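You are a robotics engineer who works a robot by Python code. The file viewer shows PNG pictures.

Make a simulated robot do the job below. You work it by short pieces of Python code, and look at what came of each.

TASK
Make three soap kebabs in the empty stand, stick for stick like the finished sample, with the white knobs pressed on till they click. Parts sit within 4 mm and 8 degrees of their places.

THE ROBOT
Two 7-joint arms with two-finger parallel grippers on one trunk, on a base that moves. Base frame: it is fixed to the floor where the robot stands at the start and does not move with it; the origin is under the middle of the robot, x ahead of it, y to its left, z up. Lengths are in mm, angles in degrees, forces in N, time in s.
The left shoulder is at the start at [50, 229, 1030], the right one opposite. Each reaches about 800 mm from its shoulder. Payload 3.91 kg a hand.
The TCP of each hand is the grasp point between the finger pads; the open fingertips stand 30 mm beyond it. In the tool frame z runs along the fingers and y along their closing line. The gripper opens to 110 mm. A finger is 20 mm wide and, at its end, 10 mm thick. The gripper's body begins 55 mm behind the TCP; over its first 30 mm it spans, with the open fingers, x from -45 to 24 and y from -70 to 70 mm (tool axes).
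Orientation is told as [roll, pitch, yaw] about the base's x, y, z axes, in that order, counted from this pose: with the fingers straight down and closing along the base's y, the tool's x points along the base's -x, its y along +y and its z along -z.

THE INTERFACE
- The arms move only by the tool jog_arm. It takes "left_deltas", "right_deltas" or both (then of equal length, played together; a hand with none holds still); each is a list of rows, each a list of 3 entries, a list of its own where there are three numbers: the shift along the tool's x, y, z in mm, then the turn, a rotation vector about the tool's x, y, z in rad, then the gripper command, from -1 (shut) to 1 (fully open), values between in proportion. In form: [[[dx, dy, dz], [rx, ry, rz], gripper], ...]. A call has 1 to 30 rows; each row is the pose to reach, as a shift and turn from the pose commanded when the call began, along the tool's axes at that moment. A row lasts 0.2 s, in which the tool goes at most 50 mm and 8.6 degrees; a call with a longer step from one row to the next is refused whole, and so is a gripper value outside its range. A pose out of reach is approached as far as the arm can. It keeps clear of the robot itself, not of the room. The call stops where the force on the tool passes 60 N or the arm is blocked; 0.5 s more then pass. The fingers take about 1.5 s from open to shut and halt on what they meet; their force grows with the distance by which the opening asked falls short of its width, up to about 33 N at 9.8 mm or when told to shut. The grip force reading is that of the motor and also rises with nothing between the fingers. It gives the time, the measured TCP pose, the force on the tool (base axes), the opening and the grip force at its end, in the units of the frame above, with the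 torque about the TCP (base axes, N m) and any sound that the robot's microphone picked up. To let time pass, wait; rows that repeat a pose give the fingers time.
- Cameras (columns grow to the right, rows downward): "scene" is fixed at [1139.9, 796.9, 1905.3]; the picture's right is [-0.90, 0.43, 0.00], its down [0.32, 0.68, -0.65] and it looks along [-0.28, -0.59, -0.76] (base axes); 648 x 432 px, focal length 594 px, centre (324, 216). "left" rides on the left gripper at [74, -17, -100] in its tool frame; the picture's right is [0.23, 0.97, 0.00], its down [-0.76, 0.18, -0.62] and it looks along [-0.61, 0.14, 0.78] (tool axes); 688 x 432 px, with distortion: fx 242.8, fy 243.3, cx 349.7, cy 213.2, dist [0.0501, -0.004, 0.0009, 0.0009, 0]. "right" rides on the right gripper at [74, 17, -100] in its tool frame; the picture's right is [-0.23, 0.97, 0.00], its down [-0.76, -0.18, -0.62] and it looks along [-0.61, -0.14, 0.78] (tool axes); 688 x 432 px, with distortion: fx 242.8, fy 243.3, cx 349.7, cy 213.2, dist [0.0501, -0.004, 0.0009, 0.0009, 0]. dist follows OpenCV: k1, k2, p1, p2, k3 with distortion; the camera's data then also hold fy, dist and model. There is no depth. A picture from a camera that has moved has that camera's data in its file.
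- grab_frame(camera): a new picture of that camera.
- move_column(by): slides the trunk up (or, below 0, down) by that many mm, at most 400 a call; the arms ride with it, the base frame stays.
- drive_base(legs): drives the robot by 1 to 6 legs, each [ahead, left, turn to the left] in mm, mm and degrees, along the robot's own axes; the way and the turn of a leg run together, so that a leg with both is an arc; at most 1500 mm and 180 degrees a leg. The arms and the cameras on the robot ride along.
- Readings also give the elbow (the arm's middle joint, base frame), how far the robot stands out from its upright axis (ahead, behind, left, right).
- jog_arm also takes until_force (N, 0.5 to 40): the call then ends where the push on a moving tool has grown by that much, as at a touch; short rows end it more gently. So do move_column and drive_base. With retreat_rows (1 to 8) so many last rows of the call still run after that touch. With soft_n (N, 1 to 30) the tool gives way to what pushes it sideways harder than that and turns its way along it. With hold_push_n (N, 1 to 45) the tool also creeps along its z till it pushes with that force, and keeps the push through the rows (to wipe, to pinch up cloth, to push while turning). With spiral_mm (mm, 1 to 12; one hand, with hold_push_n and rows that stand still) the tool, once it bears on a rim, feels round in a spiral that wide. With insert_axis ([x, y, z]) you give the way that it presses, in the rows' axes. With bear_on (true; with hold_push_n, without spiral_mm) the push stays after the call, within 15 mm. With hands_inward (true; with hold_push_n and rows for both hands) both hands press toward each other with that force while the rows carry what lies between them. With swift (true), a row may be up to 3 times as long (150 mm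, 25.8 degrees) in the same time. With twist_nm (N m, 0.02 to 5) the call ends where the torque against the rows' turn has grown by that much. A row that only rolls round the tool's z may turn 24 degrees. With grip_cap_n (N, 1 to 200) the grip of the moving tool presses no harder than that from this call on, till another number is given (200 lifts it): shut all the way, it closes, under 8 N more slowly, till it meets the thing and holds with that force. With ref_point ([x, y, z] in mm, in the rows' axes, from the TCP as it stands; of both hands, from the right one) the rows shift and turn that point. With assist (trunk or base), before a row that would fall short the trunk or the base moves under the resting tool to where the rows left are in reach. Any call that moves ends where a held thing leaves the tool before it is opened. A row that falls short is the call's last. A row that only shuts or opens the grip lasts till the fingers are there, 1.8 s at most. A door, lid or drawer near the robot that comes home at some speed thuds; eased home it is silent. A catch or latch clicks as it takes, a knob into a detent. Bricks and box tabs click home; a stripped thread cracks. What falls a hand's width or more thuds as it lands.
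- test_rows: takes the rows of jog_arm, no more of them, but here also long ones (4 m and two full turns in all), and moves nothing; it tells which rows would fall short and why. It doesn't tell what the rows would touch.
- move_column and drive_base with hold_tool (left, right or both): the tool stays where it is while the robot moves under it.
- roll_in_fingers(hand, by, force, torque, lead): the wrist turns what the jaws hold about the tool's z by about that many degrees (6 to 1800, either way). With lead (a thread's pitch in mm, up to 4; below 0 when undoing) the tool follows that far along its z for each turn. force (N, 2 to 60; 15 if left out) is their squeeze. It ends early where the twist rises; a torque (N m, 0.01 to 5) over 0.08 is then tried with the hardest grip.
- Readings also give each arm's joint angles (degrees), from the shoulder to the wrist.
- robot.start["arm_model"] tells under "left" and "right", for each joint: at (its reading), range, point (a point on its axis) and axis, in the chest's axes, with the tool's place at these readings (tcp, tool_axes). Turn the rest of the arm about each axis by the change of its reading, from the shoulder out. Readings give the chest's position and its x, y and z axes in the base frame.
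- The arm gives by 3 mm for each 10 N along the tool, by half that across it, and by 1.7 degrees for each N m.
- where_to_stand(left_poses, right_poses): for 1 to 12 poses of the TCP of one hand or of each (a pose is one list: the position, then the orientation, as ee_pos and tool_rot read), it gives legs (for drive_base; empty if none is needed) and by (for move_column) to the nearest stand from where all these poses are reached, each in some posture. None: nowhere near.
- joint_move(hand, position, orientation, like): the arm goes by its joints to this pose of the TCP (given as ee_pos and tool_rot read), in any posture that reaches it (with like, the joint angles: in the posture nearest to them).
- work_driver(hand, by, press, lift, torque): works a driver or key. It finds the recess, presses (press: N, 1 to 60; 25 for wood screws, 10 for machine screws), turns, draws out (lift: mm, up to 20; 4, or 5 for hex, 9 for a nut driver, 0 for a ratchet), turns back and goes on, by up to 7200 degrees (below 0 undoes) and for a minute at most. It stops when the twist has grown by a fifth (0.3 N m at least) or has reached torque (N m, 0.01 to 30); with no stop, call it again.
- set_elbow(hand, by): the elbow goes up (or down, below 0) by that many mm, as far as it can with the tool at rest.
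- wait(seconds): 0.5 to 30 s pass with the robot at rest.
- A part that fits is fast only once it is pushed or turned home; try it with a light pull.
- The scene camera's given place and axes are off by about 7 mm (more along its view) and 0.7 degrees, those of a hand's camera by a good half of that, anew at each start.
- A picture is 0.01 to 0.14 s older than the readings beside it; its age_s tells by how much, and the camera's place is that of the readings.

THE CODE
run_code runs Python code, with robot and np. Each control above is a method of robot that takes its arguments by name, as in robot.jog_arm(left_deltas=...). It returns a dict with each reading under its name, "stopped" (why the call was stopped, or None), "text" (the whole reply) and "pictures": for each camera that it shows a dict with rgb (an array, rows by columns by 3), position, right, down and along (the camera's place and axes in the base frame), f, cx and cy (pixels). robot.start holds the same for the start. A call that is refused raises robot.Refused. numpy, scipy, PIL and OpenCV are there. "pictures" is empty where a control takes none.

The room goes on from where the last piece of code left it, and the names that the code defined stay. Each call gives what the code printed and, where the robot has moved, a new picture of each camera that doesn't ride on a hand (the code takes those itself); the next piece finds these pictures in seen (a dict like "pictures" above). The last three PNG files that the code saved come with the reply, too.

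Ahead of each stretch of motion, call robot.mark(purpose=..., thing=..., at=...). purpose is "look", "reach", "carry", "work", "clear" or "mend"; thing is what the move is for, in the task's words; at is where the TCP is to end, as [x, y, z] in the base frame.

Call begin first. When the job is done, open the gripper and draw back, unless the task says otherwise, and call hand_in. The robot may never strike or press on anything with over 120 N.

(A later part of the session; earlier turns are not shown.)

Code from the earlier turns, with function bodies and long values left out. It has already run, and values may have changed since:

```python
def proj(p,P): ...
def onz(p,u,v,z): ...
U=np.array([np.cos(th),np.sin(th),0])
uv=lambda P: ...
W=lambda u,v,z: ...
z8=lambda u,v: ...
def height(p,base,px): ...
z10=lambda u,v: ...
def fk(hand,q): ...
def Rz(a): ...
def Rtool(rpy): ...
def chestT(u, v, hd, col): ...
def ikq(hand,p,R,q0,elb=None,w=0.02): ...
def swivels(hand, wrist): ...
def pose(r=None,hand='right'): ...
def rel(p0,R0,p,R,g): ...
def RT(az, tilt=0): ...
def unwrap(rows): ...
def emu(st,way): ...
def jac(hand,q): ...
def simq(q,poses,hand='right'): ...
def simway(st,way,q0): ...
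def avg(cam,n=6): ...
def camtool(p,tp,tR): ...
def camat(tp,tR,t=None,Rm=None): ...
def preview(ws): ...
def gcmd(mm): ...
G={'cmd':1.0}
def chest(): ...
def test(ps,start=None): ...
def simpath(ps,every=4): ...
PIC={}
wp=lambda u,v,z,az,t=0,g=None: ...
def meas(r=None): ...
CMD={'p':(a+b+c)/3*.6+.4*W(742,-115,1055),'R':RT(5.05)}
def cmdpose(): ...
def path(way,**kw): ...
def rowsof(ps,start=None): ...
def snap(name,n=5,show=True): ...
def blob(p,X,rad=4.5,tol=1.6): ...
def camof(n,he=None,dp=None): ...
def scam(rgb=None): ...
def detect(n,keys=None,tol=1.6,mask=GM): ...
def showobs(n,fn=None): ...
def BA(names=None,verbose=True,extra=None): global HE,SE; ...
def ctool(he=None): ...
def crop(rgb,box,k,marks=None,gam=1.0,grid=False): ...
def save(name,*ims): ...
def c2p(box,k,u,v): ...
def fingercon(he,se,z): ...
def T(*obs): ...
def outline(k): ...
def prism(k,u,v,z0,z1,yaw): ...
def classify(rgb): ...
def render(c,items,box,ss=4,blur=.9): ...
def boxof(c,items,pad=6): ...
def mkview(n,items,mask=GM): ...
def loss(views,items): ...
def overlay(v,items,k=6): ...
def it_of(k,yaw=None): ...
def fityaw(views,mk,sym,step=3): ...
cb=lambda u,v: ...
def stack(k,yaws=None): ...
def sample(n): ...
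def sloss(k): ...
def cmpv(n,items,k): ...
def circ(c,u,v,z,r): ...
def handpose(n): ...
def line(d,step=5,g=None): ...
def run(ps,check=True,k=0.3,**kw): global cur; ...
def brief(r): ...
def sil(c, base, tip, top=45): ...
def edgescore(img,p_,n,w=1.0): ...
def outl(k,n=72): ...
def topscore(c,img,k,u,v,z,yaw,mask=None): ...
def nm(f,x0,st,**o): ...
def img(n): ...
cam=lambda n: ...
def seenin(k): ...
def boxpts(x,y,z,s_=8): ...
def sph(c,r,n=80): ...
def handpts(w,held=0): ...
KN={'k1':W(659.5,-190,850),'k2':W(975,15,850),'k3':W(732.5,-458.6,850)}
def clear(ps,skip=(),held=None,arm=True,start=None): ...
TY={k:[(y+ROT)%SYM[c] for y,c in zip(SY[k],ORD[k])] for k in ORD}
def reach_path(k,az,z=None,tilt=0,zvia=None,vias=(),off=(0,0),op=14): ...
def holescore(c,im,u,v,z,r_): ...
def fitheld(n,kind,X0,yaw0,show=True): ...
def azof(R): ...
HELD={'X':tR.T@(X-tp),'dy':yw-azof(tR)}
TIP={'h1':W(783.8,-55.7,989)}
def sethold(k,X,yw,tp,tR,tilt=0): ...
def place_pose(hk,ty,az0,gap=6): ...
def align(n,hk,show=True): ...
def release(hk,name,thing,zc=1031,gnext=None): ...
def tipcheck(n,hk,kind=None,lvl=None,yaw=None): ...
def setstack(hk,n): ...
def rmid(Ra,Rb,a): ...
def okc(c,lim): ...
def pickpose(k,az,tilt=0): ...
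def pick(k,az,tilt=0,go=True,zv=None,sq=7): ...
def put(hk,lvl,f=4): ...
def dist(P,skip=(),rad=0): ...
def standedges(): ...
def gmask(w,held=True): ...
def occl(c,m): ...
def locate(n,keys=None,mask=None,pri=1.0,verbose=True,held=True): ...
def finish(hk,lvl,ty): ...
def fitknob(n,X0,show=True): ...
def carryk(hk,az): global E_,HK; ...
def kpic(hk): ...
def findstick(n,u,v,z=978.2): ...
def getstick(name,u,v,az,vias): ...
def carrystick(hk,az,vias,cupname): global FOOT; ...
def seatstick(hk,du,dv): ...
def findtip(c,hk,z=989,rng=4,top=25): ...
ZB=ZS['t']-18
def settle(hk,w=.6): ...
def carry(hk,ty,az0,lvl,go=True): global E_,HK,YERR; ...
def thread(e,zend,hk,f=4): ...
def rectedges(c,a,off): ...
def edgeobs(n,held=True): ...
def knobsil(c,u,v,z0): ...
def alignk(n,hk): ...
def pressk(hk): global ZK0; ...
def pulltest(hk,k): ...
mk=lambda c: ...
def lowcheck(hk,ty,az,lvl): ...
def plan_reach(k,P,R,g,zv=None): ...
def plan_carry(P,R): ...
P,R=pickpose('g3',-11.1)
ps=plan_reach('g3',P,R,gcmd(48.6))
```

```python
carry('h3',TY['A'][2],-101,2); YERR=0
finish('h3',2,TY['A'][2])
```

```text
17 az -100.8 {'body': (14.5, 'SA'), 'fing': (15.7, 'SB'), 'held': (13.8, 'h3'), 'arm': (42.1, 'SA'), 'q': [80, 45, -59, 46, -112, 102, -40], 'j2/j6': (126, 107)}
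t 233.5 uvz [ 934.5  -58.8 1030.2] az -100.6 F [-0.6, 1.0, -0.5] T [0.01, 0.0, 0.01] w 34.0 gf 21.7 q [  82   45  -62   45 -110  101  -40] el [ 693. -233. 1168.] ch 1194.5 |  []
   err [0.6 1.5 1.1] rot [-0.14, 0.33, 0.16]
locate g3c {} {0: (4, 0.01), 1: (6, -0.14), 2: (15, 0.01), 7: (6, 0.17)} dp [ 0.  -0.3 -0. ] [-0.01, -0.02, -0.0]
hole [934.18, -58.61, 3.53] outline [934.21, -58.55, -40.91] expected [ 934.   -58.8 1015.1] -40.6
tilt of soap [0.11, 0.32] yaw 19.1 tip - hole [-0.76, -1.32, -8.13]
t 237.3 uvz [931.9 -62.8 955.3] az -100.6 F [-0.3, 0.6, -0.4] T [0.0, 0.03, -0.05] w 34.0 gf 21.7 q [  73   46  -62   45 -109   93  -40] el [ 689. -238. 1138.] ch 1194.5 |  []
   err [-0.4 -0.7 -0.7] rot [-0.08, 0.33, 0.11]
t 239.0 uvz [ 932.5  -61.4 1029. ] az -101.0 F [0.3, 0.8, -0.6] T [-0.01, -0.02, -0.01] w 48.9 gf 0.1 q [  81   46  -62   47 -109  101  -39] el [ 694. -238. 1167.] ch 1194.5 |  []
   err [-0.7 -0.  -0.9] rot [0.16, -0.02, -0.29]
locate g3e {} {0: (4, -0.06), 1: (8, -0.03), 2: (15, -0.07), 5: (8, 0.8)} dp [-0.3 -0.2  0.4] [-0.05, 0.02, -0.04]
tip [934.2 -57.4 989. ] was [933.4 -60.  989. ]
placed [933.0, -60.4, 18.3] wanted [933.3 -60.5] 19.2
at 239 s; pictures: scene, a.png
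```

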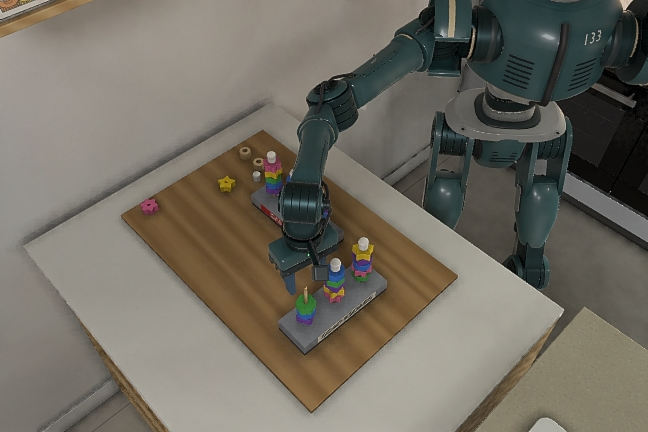

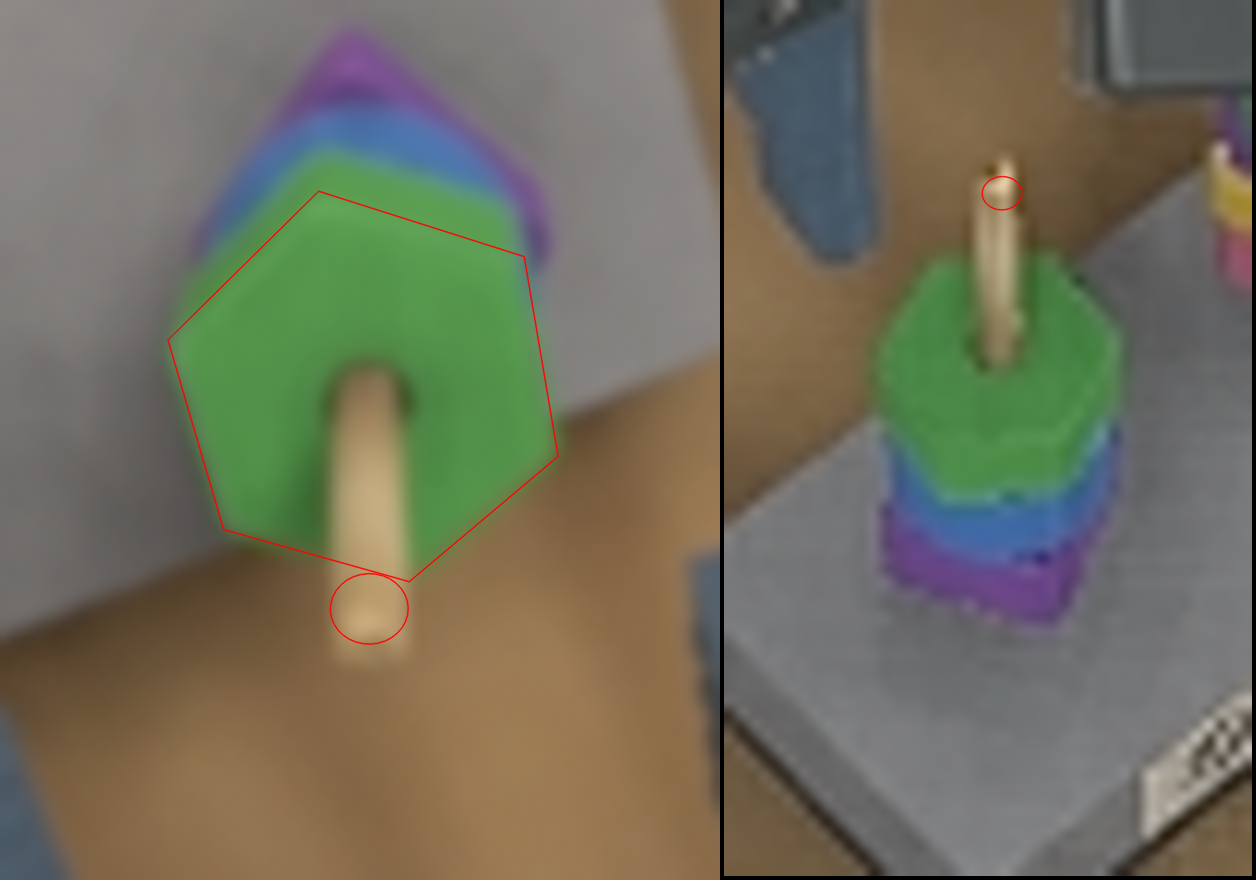

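```python
TIP['h3']=W(933.4,-60.1,989)
pick('y3',-152.7,sq=8.5)
```

```text
17 {'body': (54.2, 'SA'), 'fing': (23.0, 'h3'), 'arm': (76.5, 'SA'), 'q': [63, 104, -102, 74, -70, 56, -22], 'j2/j6': (112, 105)}
t 243.4 uvz [ 802.3 -488.7  862.9] az -152.9 F [0.1, -0.6, -0.2] T [0.0, 0.03, -0.02] w 39.3 gf 24.7 q [  62  104 -102   74  -70   55  -21] el [ 552. -495. 1220.] ch 1197.4 |  ['right_mean force: [0.17, -0.18, 0.04]']
   err [-0.7  1.7  0.1] rot [-0.18, -0.09, -0.2]
locate y3b {} {4: (11, -0.11), 5: (3, 0.22), 7: (9, -0.01)} dp [-0.3 -0.6 -0.1] [-0.0, -0.0, 0.03]
hole [801.38, -486.21, 3.46] outline [801.05, -486.18, 8.48] expected [ 802.1 -487.9  848.3] 9.3
held [ 0.4 -3.1 15. ] up [-0.0, 0.004, -1.0] dy 161.4
at 243 s; pictures: scene, a.png
```

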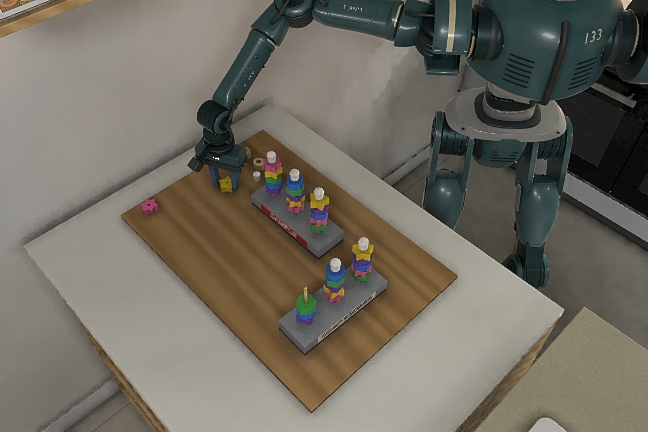

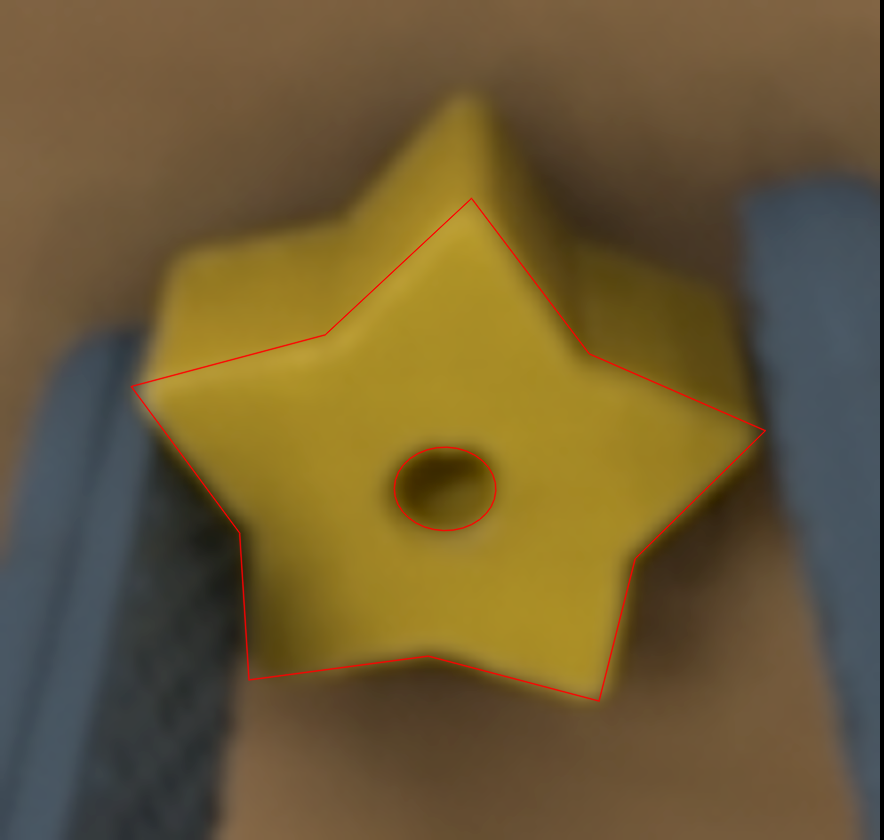

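```python
carry('h3',TY['A'][3],-149,3)
if finish('h3',3,TY['A'][3]):
    cc,Rb=chest()
    for az,t in((-225.1,34),(-225.1,37),(-195.1,33),(-165.1,48)):
        try: pick('p3',az,t,go=False)
        except Exception as e: print(e)
        P,R=pickpose('p3',az,t); print(az,t,np.linalg.norm(P-R[:,2]*190-(cc+Rb@[50,-229,0])))
```

```text
15 az -148.6 {'body': (30.0, 'SA'), 'fing': (9.3, 'h3'), 'held': (5.9, 'h3'), 'arm': (82.1, 'SA'), 'q': [81, 46, -64, 46, -108, 100, 8], 'j2/j6': (110, 101)}
t 246.9 uvz [ 935.1  -64.6 1028.2] az -148.7 F [0.1, 0.0, 0.0] T [-0.04, -0.05, 0.02] w 39.3 gf 25.2 q [  83   46  -66   46 -106  100    8] el [ 694. -236. 1169.] ch 1194.9 |  []
   err [ 0.4 -1.1 -0.1] rot [0.17, 0.1, -0.13]
locate y3c {} {1: (9, 0.12), 3: (32, 0.01), 6: (1, 1.26), 7: (5, 0.03)} dp [-0.  -0.3 -0. ] [-0.02, -0.0, 0.0]
hole [934.03, -61.38, 3.54] outline [933.62, -61.42, 13.05] expected [ 933.8  -61.4 1013.8] 12.7
tilt of soap [0.21, -0.32] yaw 13.0 tip - hole [-0.4, 1.2, -6.83]
t 249.8 uvz [934.5 -62.8 973.7] az -148.8 F [-1.1, 0.0, -0.2] T [0.02, 0.04, 0.03] w 39.3 gf 25.1 q [  77   47  -66   46 -106   94    8] el [ 691. -239. 1151.] ch 1194.9 |  []
   err [-0.4 -1.5  0.3] rot [0.12, 0.07, -0.19]
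t 251.5 uvz [ 935.4  -64.3 1030.9] az -148.8 F [0.0, 0.4, -0.2] T [0.01, -0.05, -0.01] w 54.1 gf 0.2 q [  83   47  -66   46 -106  100    8] el [ 697. -237. 1176.] ch 1194.9 |  []
   err [ 0.2 -1.9  0.1] rot [0.12, 0.07, -0.19]
locate y3e {} {1: (17, 0.12), 3: (26, 0.09), 6: (2, 0.38), 7: (5, 0.1)} dp [ 0.1 -0.3 -0.2] [-0.01, -0.01, 0.0]
tip [932.8 -59.7 989. ] was [933.4 -60.1 989. ]
placed [932.8, -60.0, 13.6] wanted [933.3 -60.5] 12.8
16 {'body': (58.9, 'board'), 'fing': (10.2, 'h3'), 'arm': (52.9, 'SA'), 'q': [47, 81, -85, 38, -96, 40, 59], 'j2/j6': (93, 99)}
every row is in reach
-225.1 34 589.82648309769
16 {'body': (54.6, 'board'), 'fing': (10.1, 'h3'), 'arm': (48.7, 'SA'), 'q': [48, 82, -87, 42, -102, 38, 67], 'j2/j6': (94, 99)}
every row is in reach
-225.1 37 583.392384169567
16 {'body': (60.3, 'board'), 'fing': (9.0, 'h3'), 'arm': (83.2, 'SA'), 'q': [46, 85, -95, 38, -49, 27, -2], 'j2/j6': (96, 99)}
every row is in reach
-195.1 33 590.1522190701505
16 {'body': (27.4, 'wall'), 'fing': (10.0, 'h3'), 'arm': (18.8, 'wall'), 'q': [42, 76, -145, 19, 72, 47, -94], 'j2/j6': (102, 99)}
every row is in reach
-165.1 48 608.0364994636084
at 252 s; pictures: scene, a.png
```

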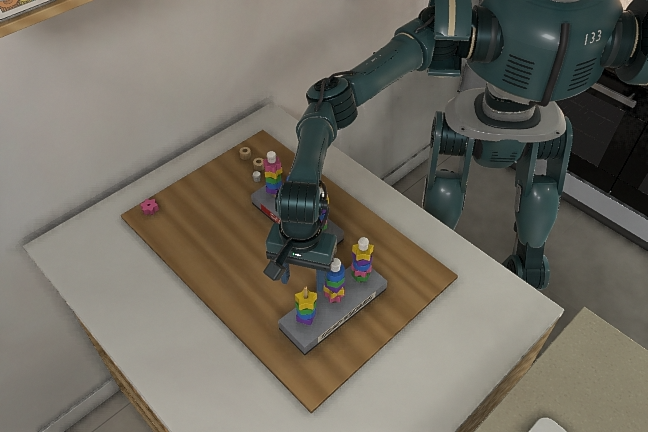

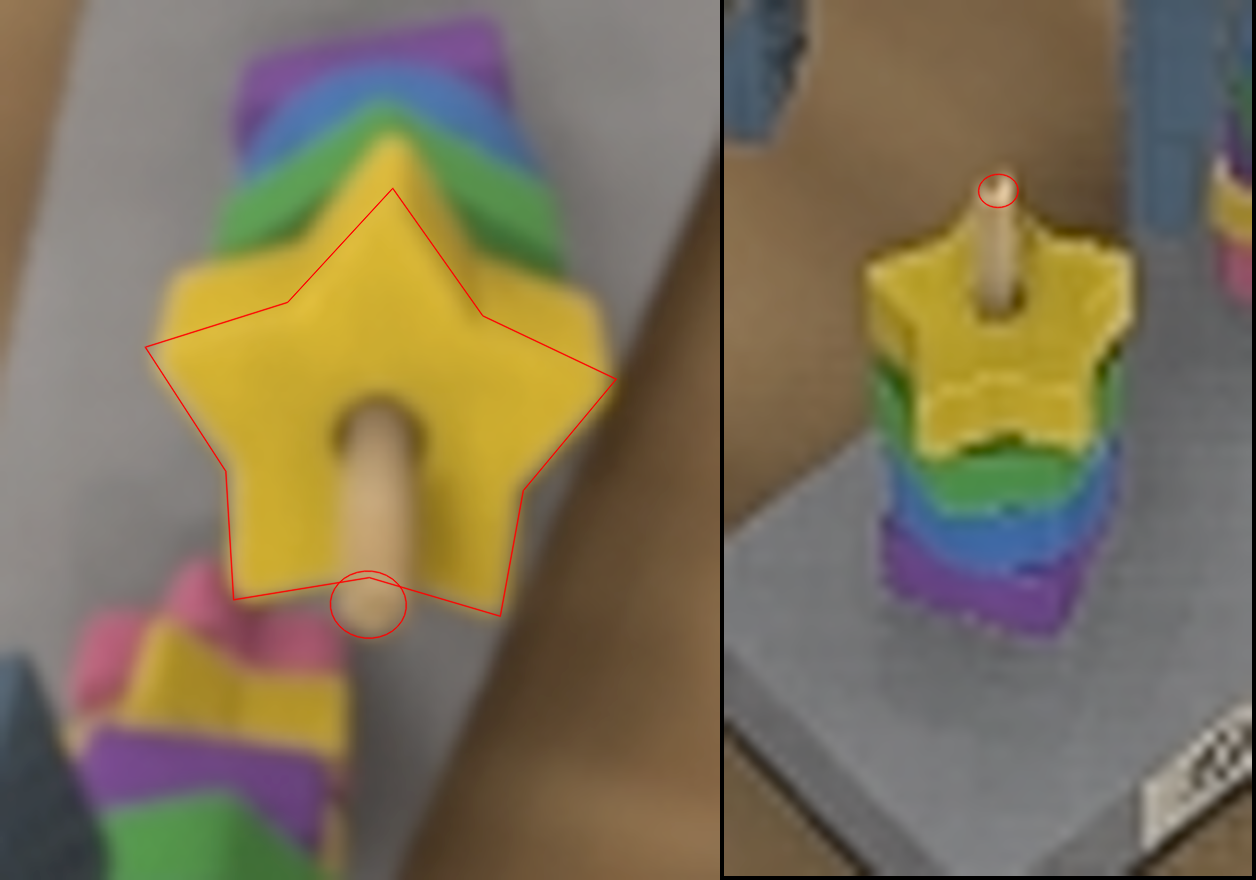

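```python
TIP['h3']=W(933.2,-60.1,989)
_pp=pickpose
def pickpose(k,az,tilt=0):
    P,R=_pp(k,az,tilt)
    if k=='p3': d=np.r_[R[:2,2],0]; P=P+d/np.linalg.norm(d)*1.2
    return P,R
pick('p3',-225.1,34,sq=8.5)
for az in(-208,-148,-268): lowcheck('h3',TY['A'][4],az,4)
```

```text
16 {'body': (58.9, 'board'), 'fing': (10.2, 'h3'), 'arm': (52.9, 'SA'), 'q': [47, 80, -85, 37, -95, 40, 58], 'j2/j6': (92, 99)}
t 256.0 uvz [ 970.8 -546.8  863. ] az 135.1 F [0.7, -1.3, 0.5] T [0.0, -0.01, -0.02] w 35.3 gf 25.3 q [ 44  81 -80  38 -97  40  59] el [ 626. -418. 1148.] ch 1194.9 |  ['right_mean force: [-0.22, -0.16, 0.18]']
   err [0.7 1.1 0. ] rot [-0.13, -0.01, 0.14]
locate p3b {} {} dp [0. 0. 0.] [0.0, 0.0, 0.0]
hole [980.8, -555.63, 3.64] outline [980.26, -555.62, 14.87] expected [ 978.5 -556.   848.3] 14.9
held [ 3.  -0.5 20.1] up [0.561, 0.001, -0.828] dy 239.8
az -208.4 body (19.7, 'h2') fingers (20.0, 'h2')
az -148.4 body (22.2, 'h2') fingers (16.2, 'h2')
az -268.4 body (49.2, 'h2') fingers (12.9, 'h2s')
at 256 s; pictures: scene, a.png
```

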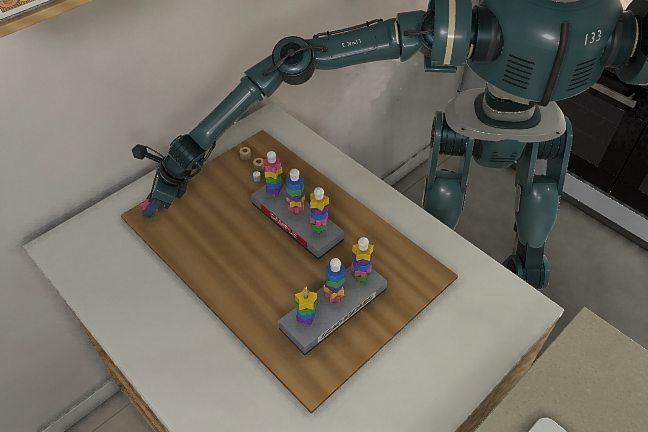

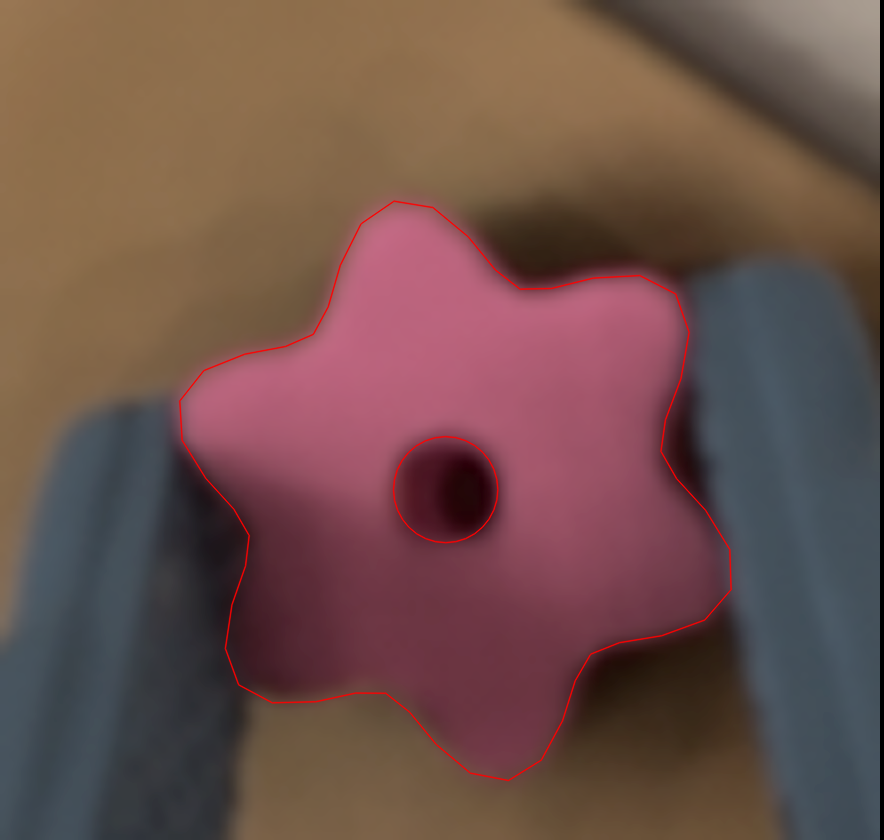

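```python
carry('h3',TY['A'][4],-208,4)
Sn=avg('scene',6); cs=scam(Sn['rgb']); ms=proj(cs,TIP['h3'])[0].astype(int)
save('b',crop(cs['rgb'],(ms[0]-35,ms[1]-40,ms[0]+45,ms[1]+35),11,None,.8))
```

```text
16 az -208.4 {'body': (52.9, 'h2'), 'fing': (9.0, 'h3'), 'held': (5.9, 'h3'), 'arm': (61.7, 'SA'), 'q': [73, 51, -65, 78, -137, 100, 88], 'j2/j6': (94, 100)}
t 259.6 uvz [ 921.   -54.6 1029.7] az 151.5 F [-0.8, 0.2, -1.5] T [0.02, 0.0, 0.03] w 35.3 gf 25.2 q [  74   52  -68   78 -136   99   89] el [ 692. -268. 1152.] ch 1197.3 |  []
   err [ 0.6  0.3 -0.3] rot [0.22, -0.12, 0.07]
locate p3c {} {1: (9, 0.1), 2: (4, -0.17), 3: (12, 0.05), 5: (21, 0.37), 6: (1, 0.24), 7: (4, 0.39)} dp [-0.6 -0.2  0.2] [-0.05, 0.03, -0.08]
hole [933.42, -59.78, 3.86] outline [932.98, -59.98, 31.99] expected [ 933.2  -59.9 1013.9] 31.4
tilt of soap [-0.03, -0.3] yaw 32.0 tip - hole [-0.05, -0.33, -6.94]
at 260 s; pictures: scene, a.png, b.png
```

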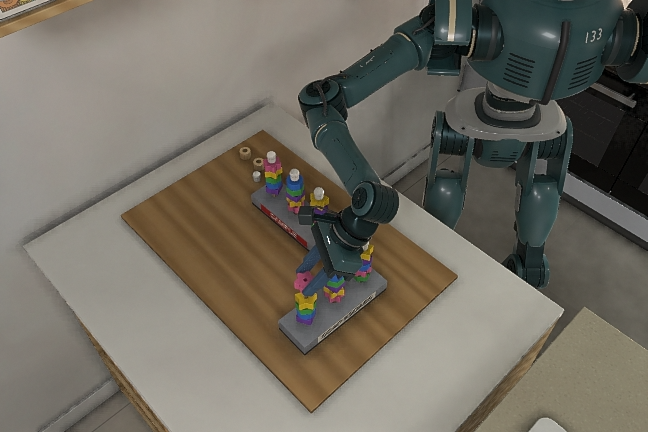

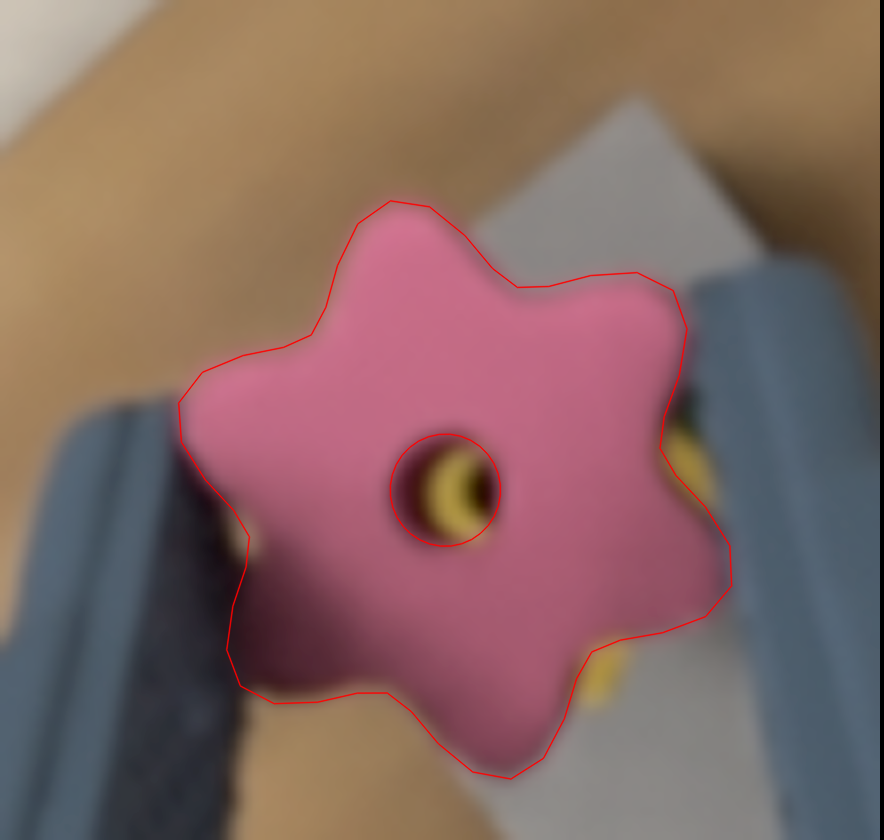

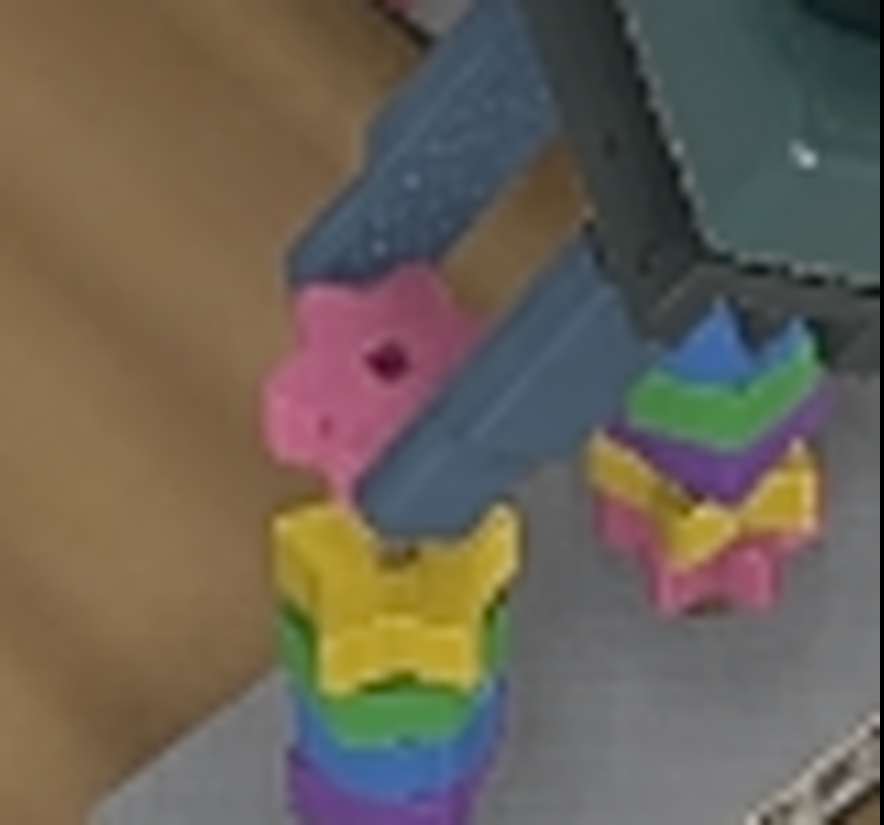

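```python
if finish('h3',4,TY['A'][4]):
    for az in(-170,-180,-190,-200):
        P,R=pickpose('k3',az); g=gcmd(31.5); G0=G['cmd']; G['cmd']=g
        print(az,clear([(P,R,g)],('k3',),arm=False,start=(P+[0,0,100],R))); G['cmd']=G0
```

```text
t 261.8 uvz [921.1 -54.9 992.8] az 151.4 F [-0.3, -0.1, -0.5] T [-0.01, 0.0, 0.04] w 35.3 gf 25.6 q [  71   52  -68   78 -137   95   92] el [ 688. -272. 1137.] ch 1197.3 |  []
   err [-0.1 -1.1  0.8] rot [0.3, -0.16, 0.06]
t 263.4 uvz [ 920.5  -56.8 1030. ] az 151.6 F [0.5, 0.0, -0.8] T [-0.02, -0.02, -0.01] w 50.3 gf 0.1 q [  74   52  -67   78 -136   99   89] el [ 689. -269. 1150.] ch 1197.3 |  []
   err [-0.5 -2.1 -0.1] rot [-0.02, 0.12, -0.02]
locate p3e {} {1: (5, 0.21), 2: (5, 0.01), 3: (14, -0.02), 5: (18, 0.32), 7: (3, 0.6)} dp [-0.7  0.1  0.2] [-0.03, 0.05, -0.05]
tip [931.  -63.6 989. ] was [933.2 -60.1 989. ]
placed [933.2, -61.1, 31.7] wanted [933.3 -60.5] 31.4
-170 {'body': (15.0, 'SA'), 'fing': (2.3, 'c3')}
-180 {'body': (17.2, 'SA'), 'fing': (6.6, 'c3')}
-190 {'body': (20.0, 'SA'), 'fing': (3.3, 'c2')}
-200 {'body': (19.6, 'SA'), 'fing': (1.4, 'c2')}
at 263 s; pictures: scene, a.png
```

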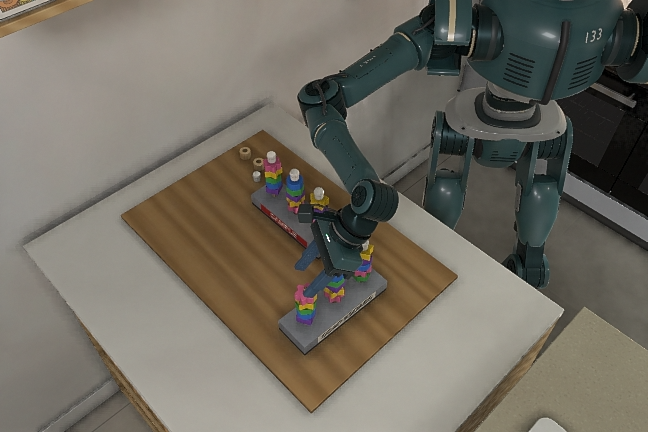

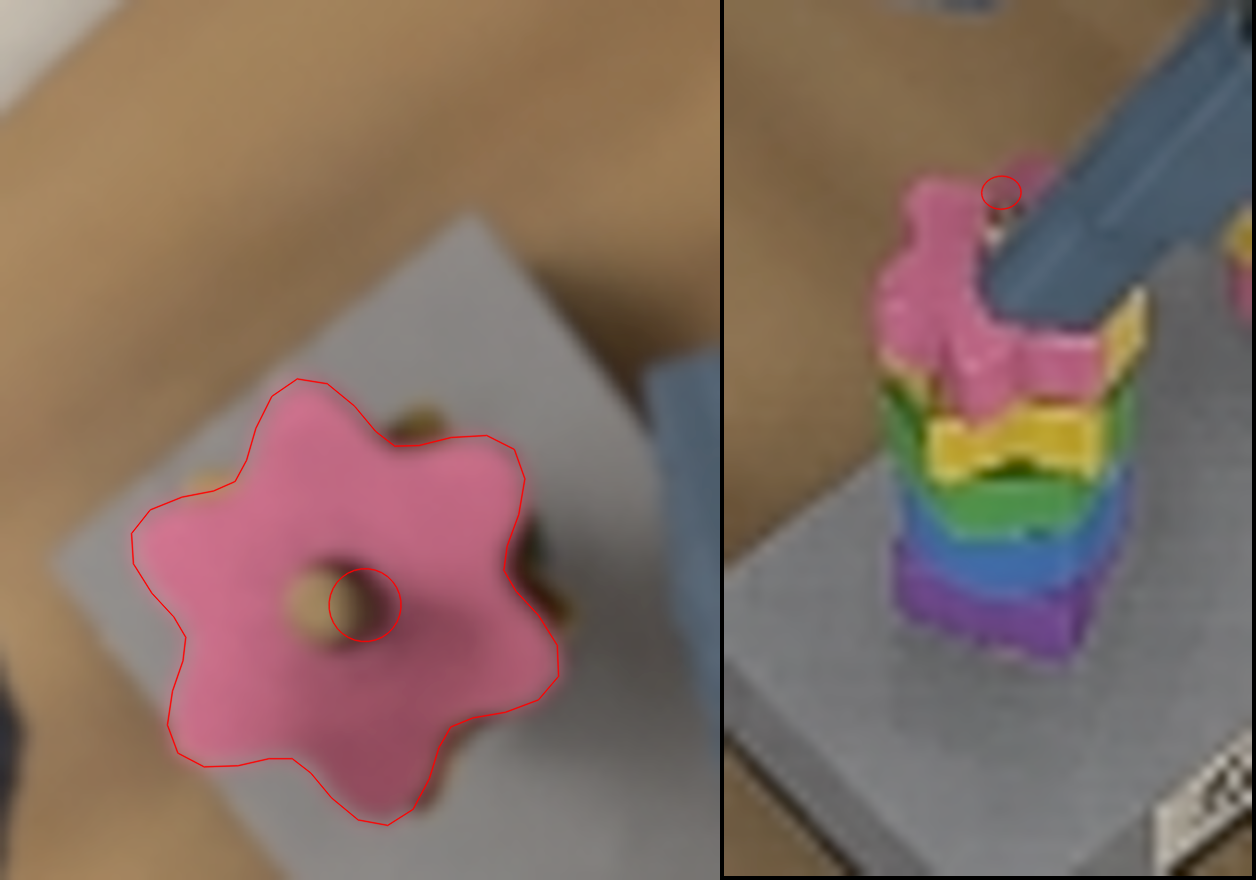

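```python
c=camof('p3e'); m=proj(c,TIP['h3'])[0]; t=onz(c,m[0]+(323-365)/8,m[1]+(606-605)/8,989); print(uv(t))
TIP['h3']=t*.6+.4*W(933.2,-60.1,989)
_pp2=pickpose
def pickpose(k,az,tilt=0):
    P,R=_pp2(k,az,tilt)
    return (P+U*2 if k=='k3' else P),R
pick('k3',-181,sq=17.5)
tp,tR=handpose('k3b'); X=fitknob('k3b',np.r_[KN['k3'][:2],ZB+21]); sethold('k3',X,0,tp,tR,0)
```

```text
[933.2 -60.8 989. ]
17 {'body': (17.6, 'SA'), 'fing': (8.3, 'c2'), 'arm': (42.2, 'SA'), 'q': [71, 115, -108, 96, -84, 54, 21], 'j2/j6': (126, 101)}
t 268.1 uvz [ 734.  -454.6  865.6] az 179.1 F [-0.4, -0.4, 0.7] T [-0.01, 0.01, 0.0] w 19.1 gf 32.5 q [  74  116 -109   96  -86   56   21] el [ 492. -520. 1222.] ch 1194.1 |  ['right_mean force: [0.31, 0.12, -0.07]']
   err [0.1 1.5 1.7] rot [0.1, -0.1, 0.1]
locate k3b {} {4: (12, -0.05), 7: (15, -0.01)} dp [ 0.1 -0.4 -0.4] [-0.01, 0.0, -0.0]
knob [731.66, -453.96] expected [ 732.1 -456.1  851.3]
held [-2.7 -1.  13.3] up [0.002, -0.002, -1.0] dy 180.9
at 268 s; pictures: scene, a.png
```

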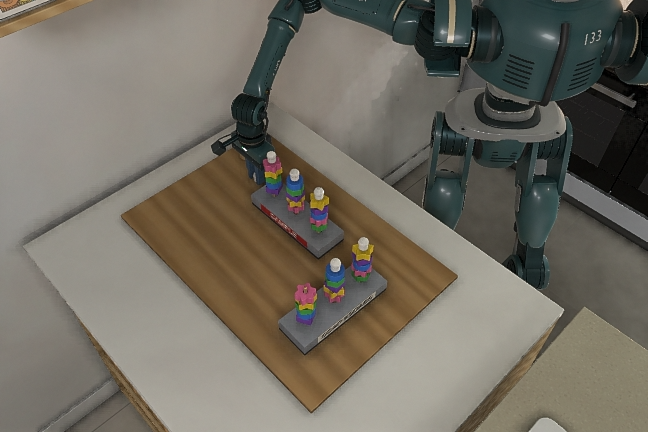

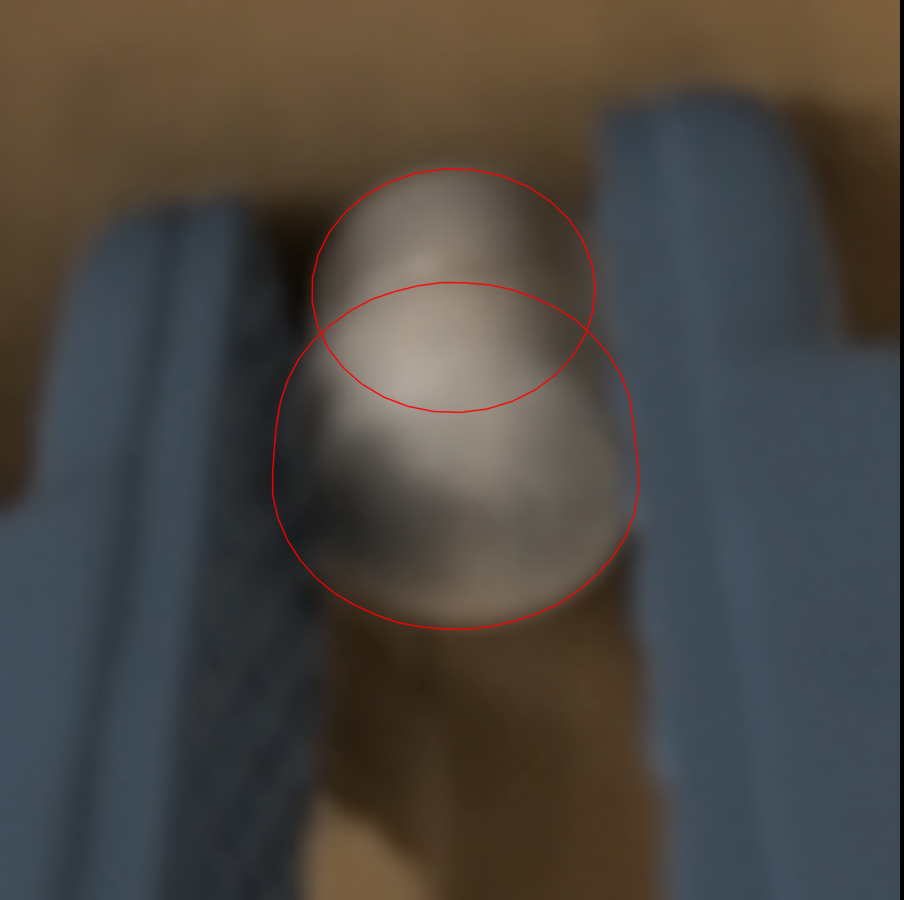

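```python
HELD['X'][1]=-0.3
KOFF=np.zeros(3)
print(HELD['X'],TIP['h3'],CMD['p'],uv(CMD['p']))
```

```text
[-2.7 -0.3 13.3] [902.9 243.4 989. ] [ 841.8 -194.8  863.9] [ 734.2 -455.7  863.9]
at 268 s; pictures: none, as the robot has not moved
```

```python
carryk('h3',-175)
print(E_, uv(CMD['m']))
```

```text
17 {'body': (17.2, 'SA'), 'fing': (7.7, 'c2'), 'held': (7.3, 'h3'), 'arm': (50.8, 'SA'), 'q': [81, 45, -61, 45, -111, 101, 34], 'j2/j6': (126, 106)}
t 271.9 uvz [ 935.1  -59.1 1028.6] az -175.2 F [-1.0, 1.0, -0.7] T [-0.01, -0.04, -0.02] w 19.1 gf 32.3 q [  82   46  -65   45 -108  100   35] el [ 693. -232. 1174.] ch 1193.8 |  []
   err [-1.2  0.8 -1.2] rot [-0.29, -0.13, -0.2]
locate k3c {} {1: (22, 0.05), 3: (13, 0.26), 5: (18, 0.48), 6: (1, 0.81), 7: (5, 0.4)} dp [-0.6 -0.6  0.2] [-0.1, 0.03, -0.05]
knob [931.03, -59.48] expected [ 931.4  -60.4 1015.1]
fit shift in hand [-0.3 -1.  -0. ] tilt [0.03, 0.47] tip - hole [1.82, 0.06, -5.06]
[ 1.8  0.1 -5.1] [ 934.7  -59.8 1028.1]
at 272 s; pictures: scene, a.png
```

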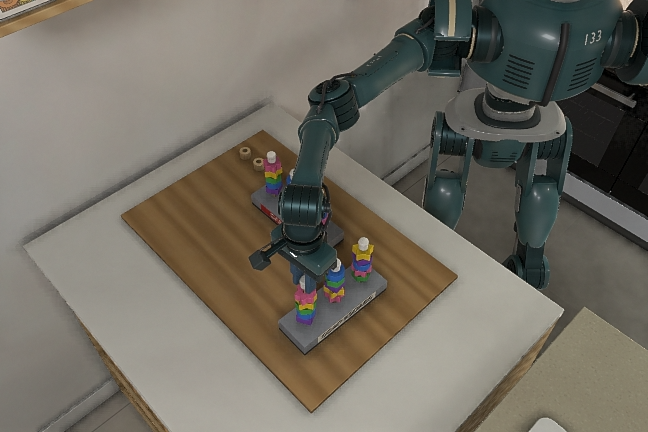

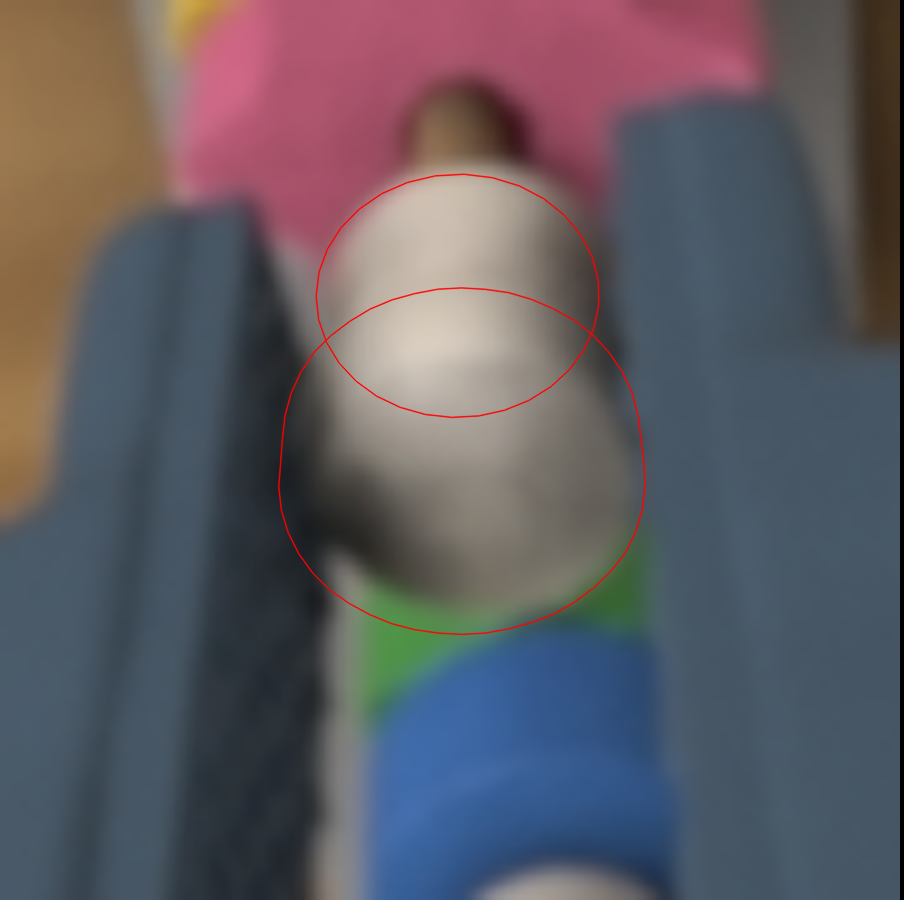

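```python
print([k for k in PIC if k.startswith('k')])
ims=[crop(PIC[k]['rgb'],(300,115,400,235),4) for k in PIC if k in ('k1c','k2c','k3c','k3b','k3g','k3h')]
save('a',*ims)
print(HELD['X'],HELD.keys())
```

```text
['k2b', 'k2c', 'k2d', 'k2e', 'k2f', 'k2g', 'k1b', 'k1c', 'k1d', 'k1f', 'k1g', 'k3b', 'k3c']
[-2.7 -0.3 13.3] dict_keys(['k', 'X', 'up', 'dy', 'tilt', 'pts'])
at 272 s; pictures: a.png
```

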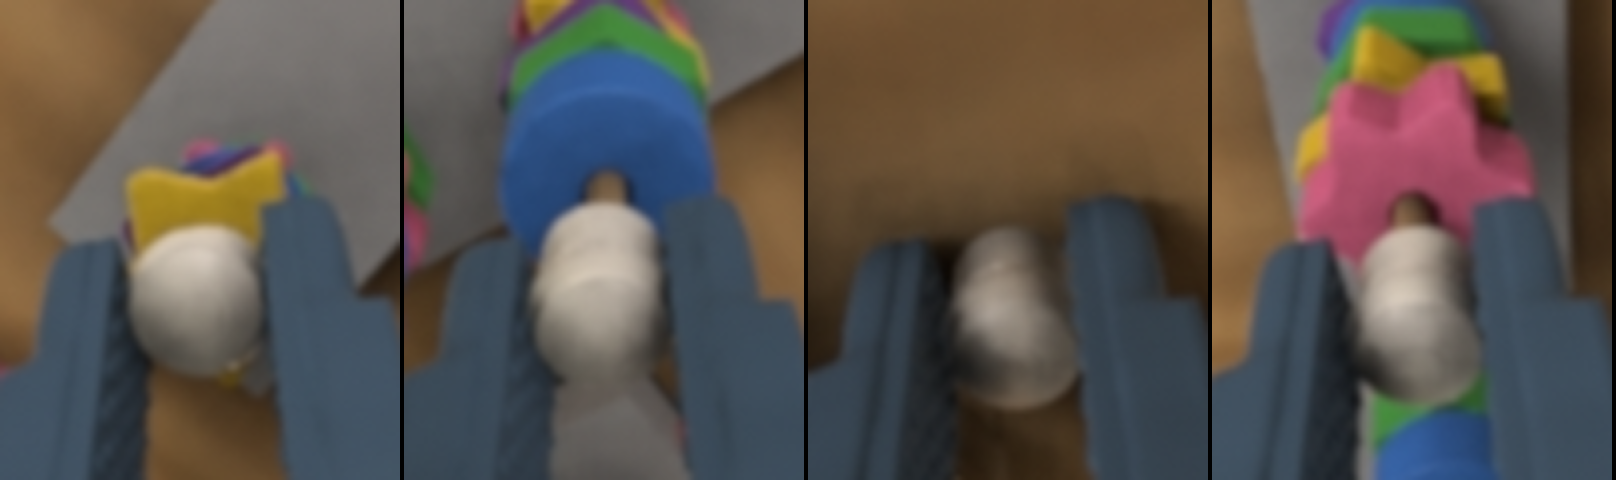

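```python
n='k3c'; c=camof(n); tp,tR=handpose(n); X=tp+tR@HELD['X']; u,v,z=uv(X)
q=knobsil(c,u,v,z-21)[0]; tu,tv,tz=uv(TIP['h3'])
m=q.mean(0).astype(int)
save('a',crop(c['rgb'],(m[0]-40,m[1]-50,m[0]+40,m[1]+30),10,[np.vstack([q,q[:1]]),circ(c,u,v,z-21,8.7),circ(c,tu,tv,tz-12,3),circ(c,tu,tv,tz-12,4),circ(c,tu,tv,tz,3)],.9))
print(u,v,z,tu,tv,tz)
```

```text
931.3998408260517 -60.42452017257484 1015.0596189598946 933.2118972159153 -60.53900669600817 989.0
at 272 s; pictures: a.png
```

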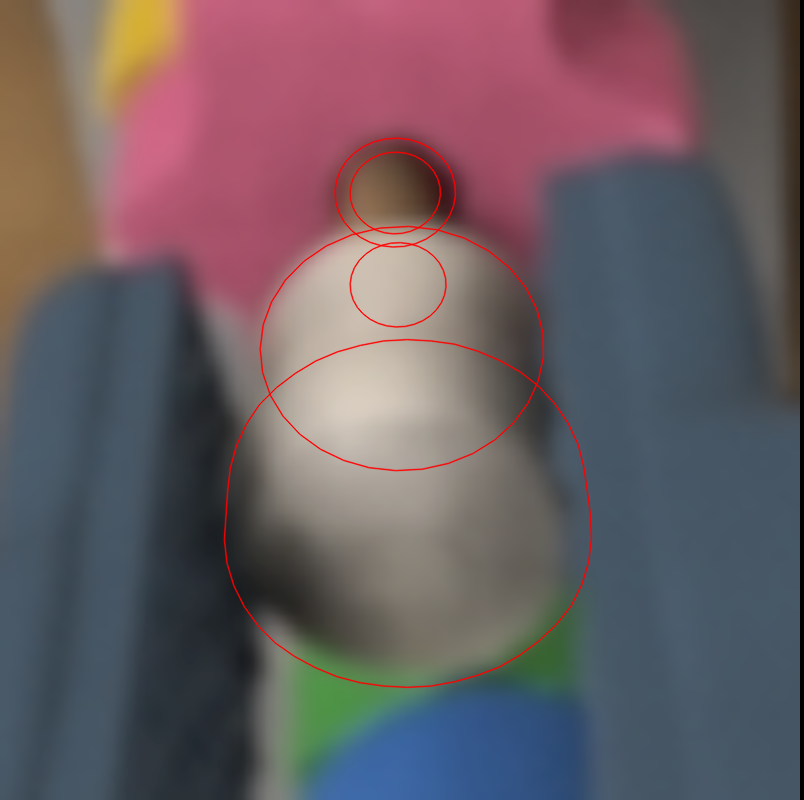

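```python
E_=np.array(E_,float); E_[0]+=0.5
r=pressk('h3')
print(r['text'][:600])
```

```text
t 274.9 uvz [ 938.4  -59.1 1012.6] az -175.2 F [-1.1, -0.8, 2.6] T [-0.02, 0.04, -0.03] w 19.1 gf 33.2 q [  81   45  -65   43 -108   98   33] el [ 692. -229. 1169.] ch 1193.7 | stopped in row 11 (right hand): the force on the tool changed by as much as was asked; the ['heard: snap']
   on line [ 937.9  -60.3 1012.5] meas [ 938.5  -59.4 1012.5]
depth 10.633132787072668
time_s: 274.9
left_ee_pos: [242.7, 383.3, 1328.9]
left_tool_rot: [-0.1, 0.0, 61.5]
left_force: [0.5, -0.7, 0.7]
left_ft_torque: [0.01, 0.01, 0.01]
left_grip_width: 109.9
left_grasp_force: 0.0
left_joint angles: [136.2, 36.2, -92.5, 88.4, 128.8, -114.3, 60.1]
left_elbow: [-22.3, 362.1, 1382.3]
right_ee_pos: [907.4, 246.5, 1012.6]
right_tool_rot: [-0.1, 0.1, -156.4]
right_force: [-1.1, -0.8, 2.6]
right_ft_torque: [-0.02, 0.04, -0.03]
right_grip_width: 19.1
right_grasp_force: 33.2
right_joint angles: [81.3, 45.0, -65.2, 43.1, -107.8, 97.9, 33.3]
right_elbow: [729.2, 6.8, 1169.0]
right joints allo
at 275 s; pictures: scene
```

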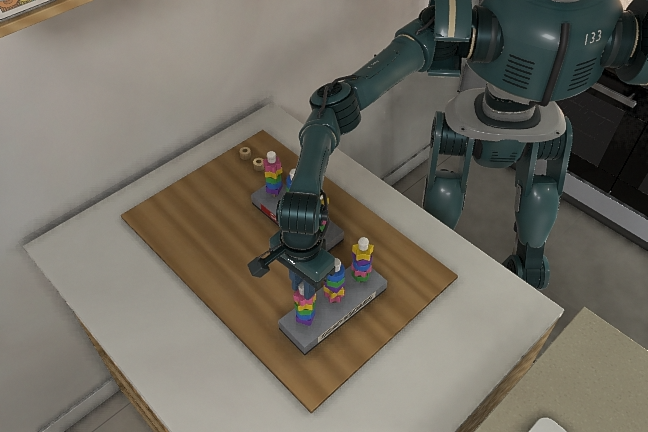

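```python
r=pulltest('h3','k3')
```

```text
t 275.8 uvz [ 938.6  -60.6 1015.4] az -175.3 F [0.0, -0.1, -1.0] T [0.0, 0.06, -0.01] w 19.1 gf 32.8 q [  82   45  -65   43 -108   98   33] el [ 693. -230. 1169.] ch 1193.8 |  ['right_mean force: [-0.7, 0.18, -1.45]']
   err [ 1.1 -0.4 -0.9] rot [0.2, -0.05, -0.24]
depth 7.503463940112056 [-0.7, 0.18, -1.45]
at 276 s; pictures: scene, a.png, b.png
```

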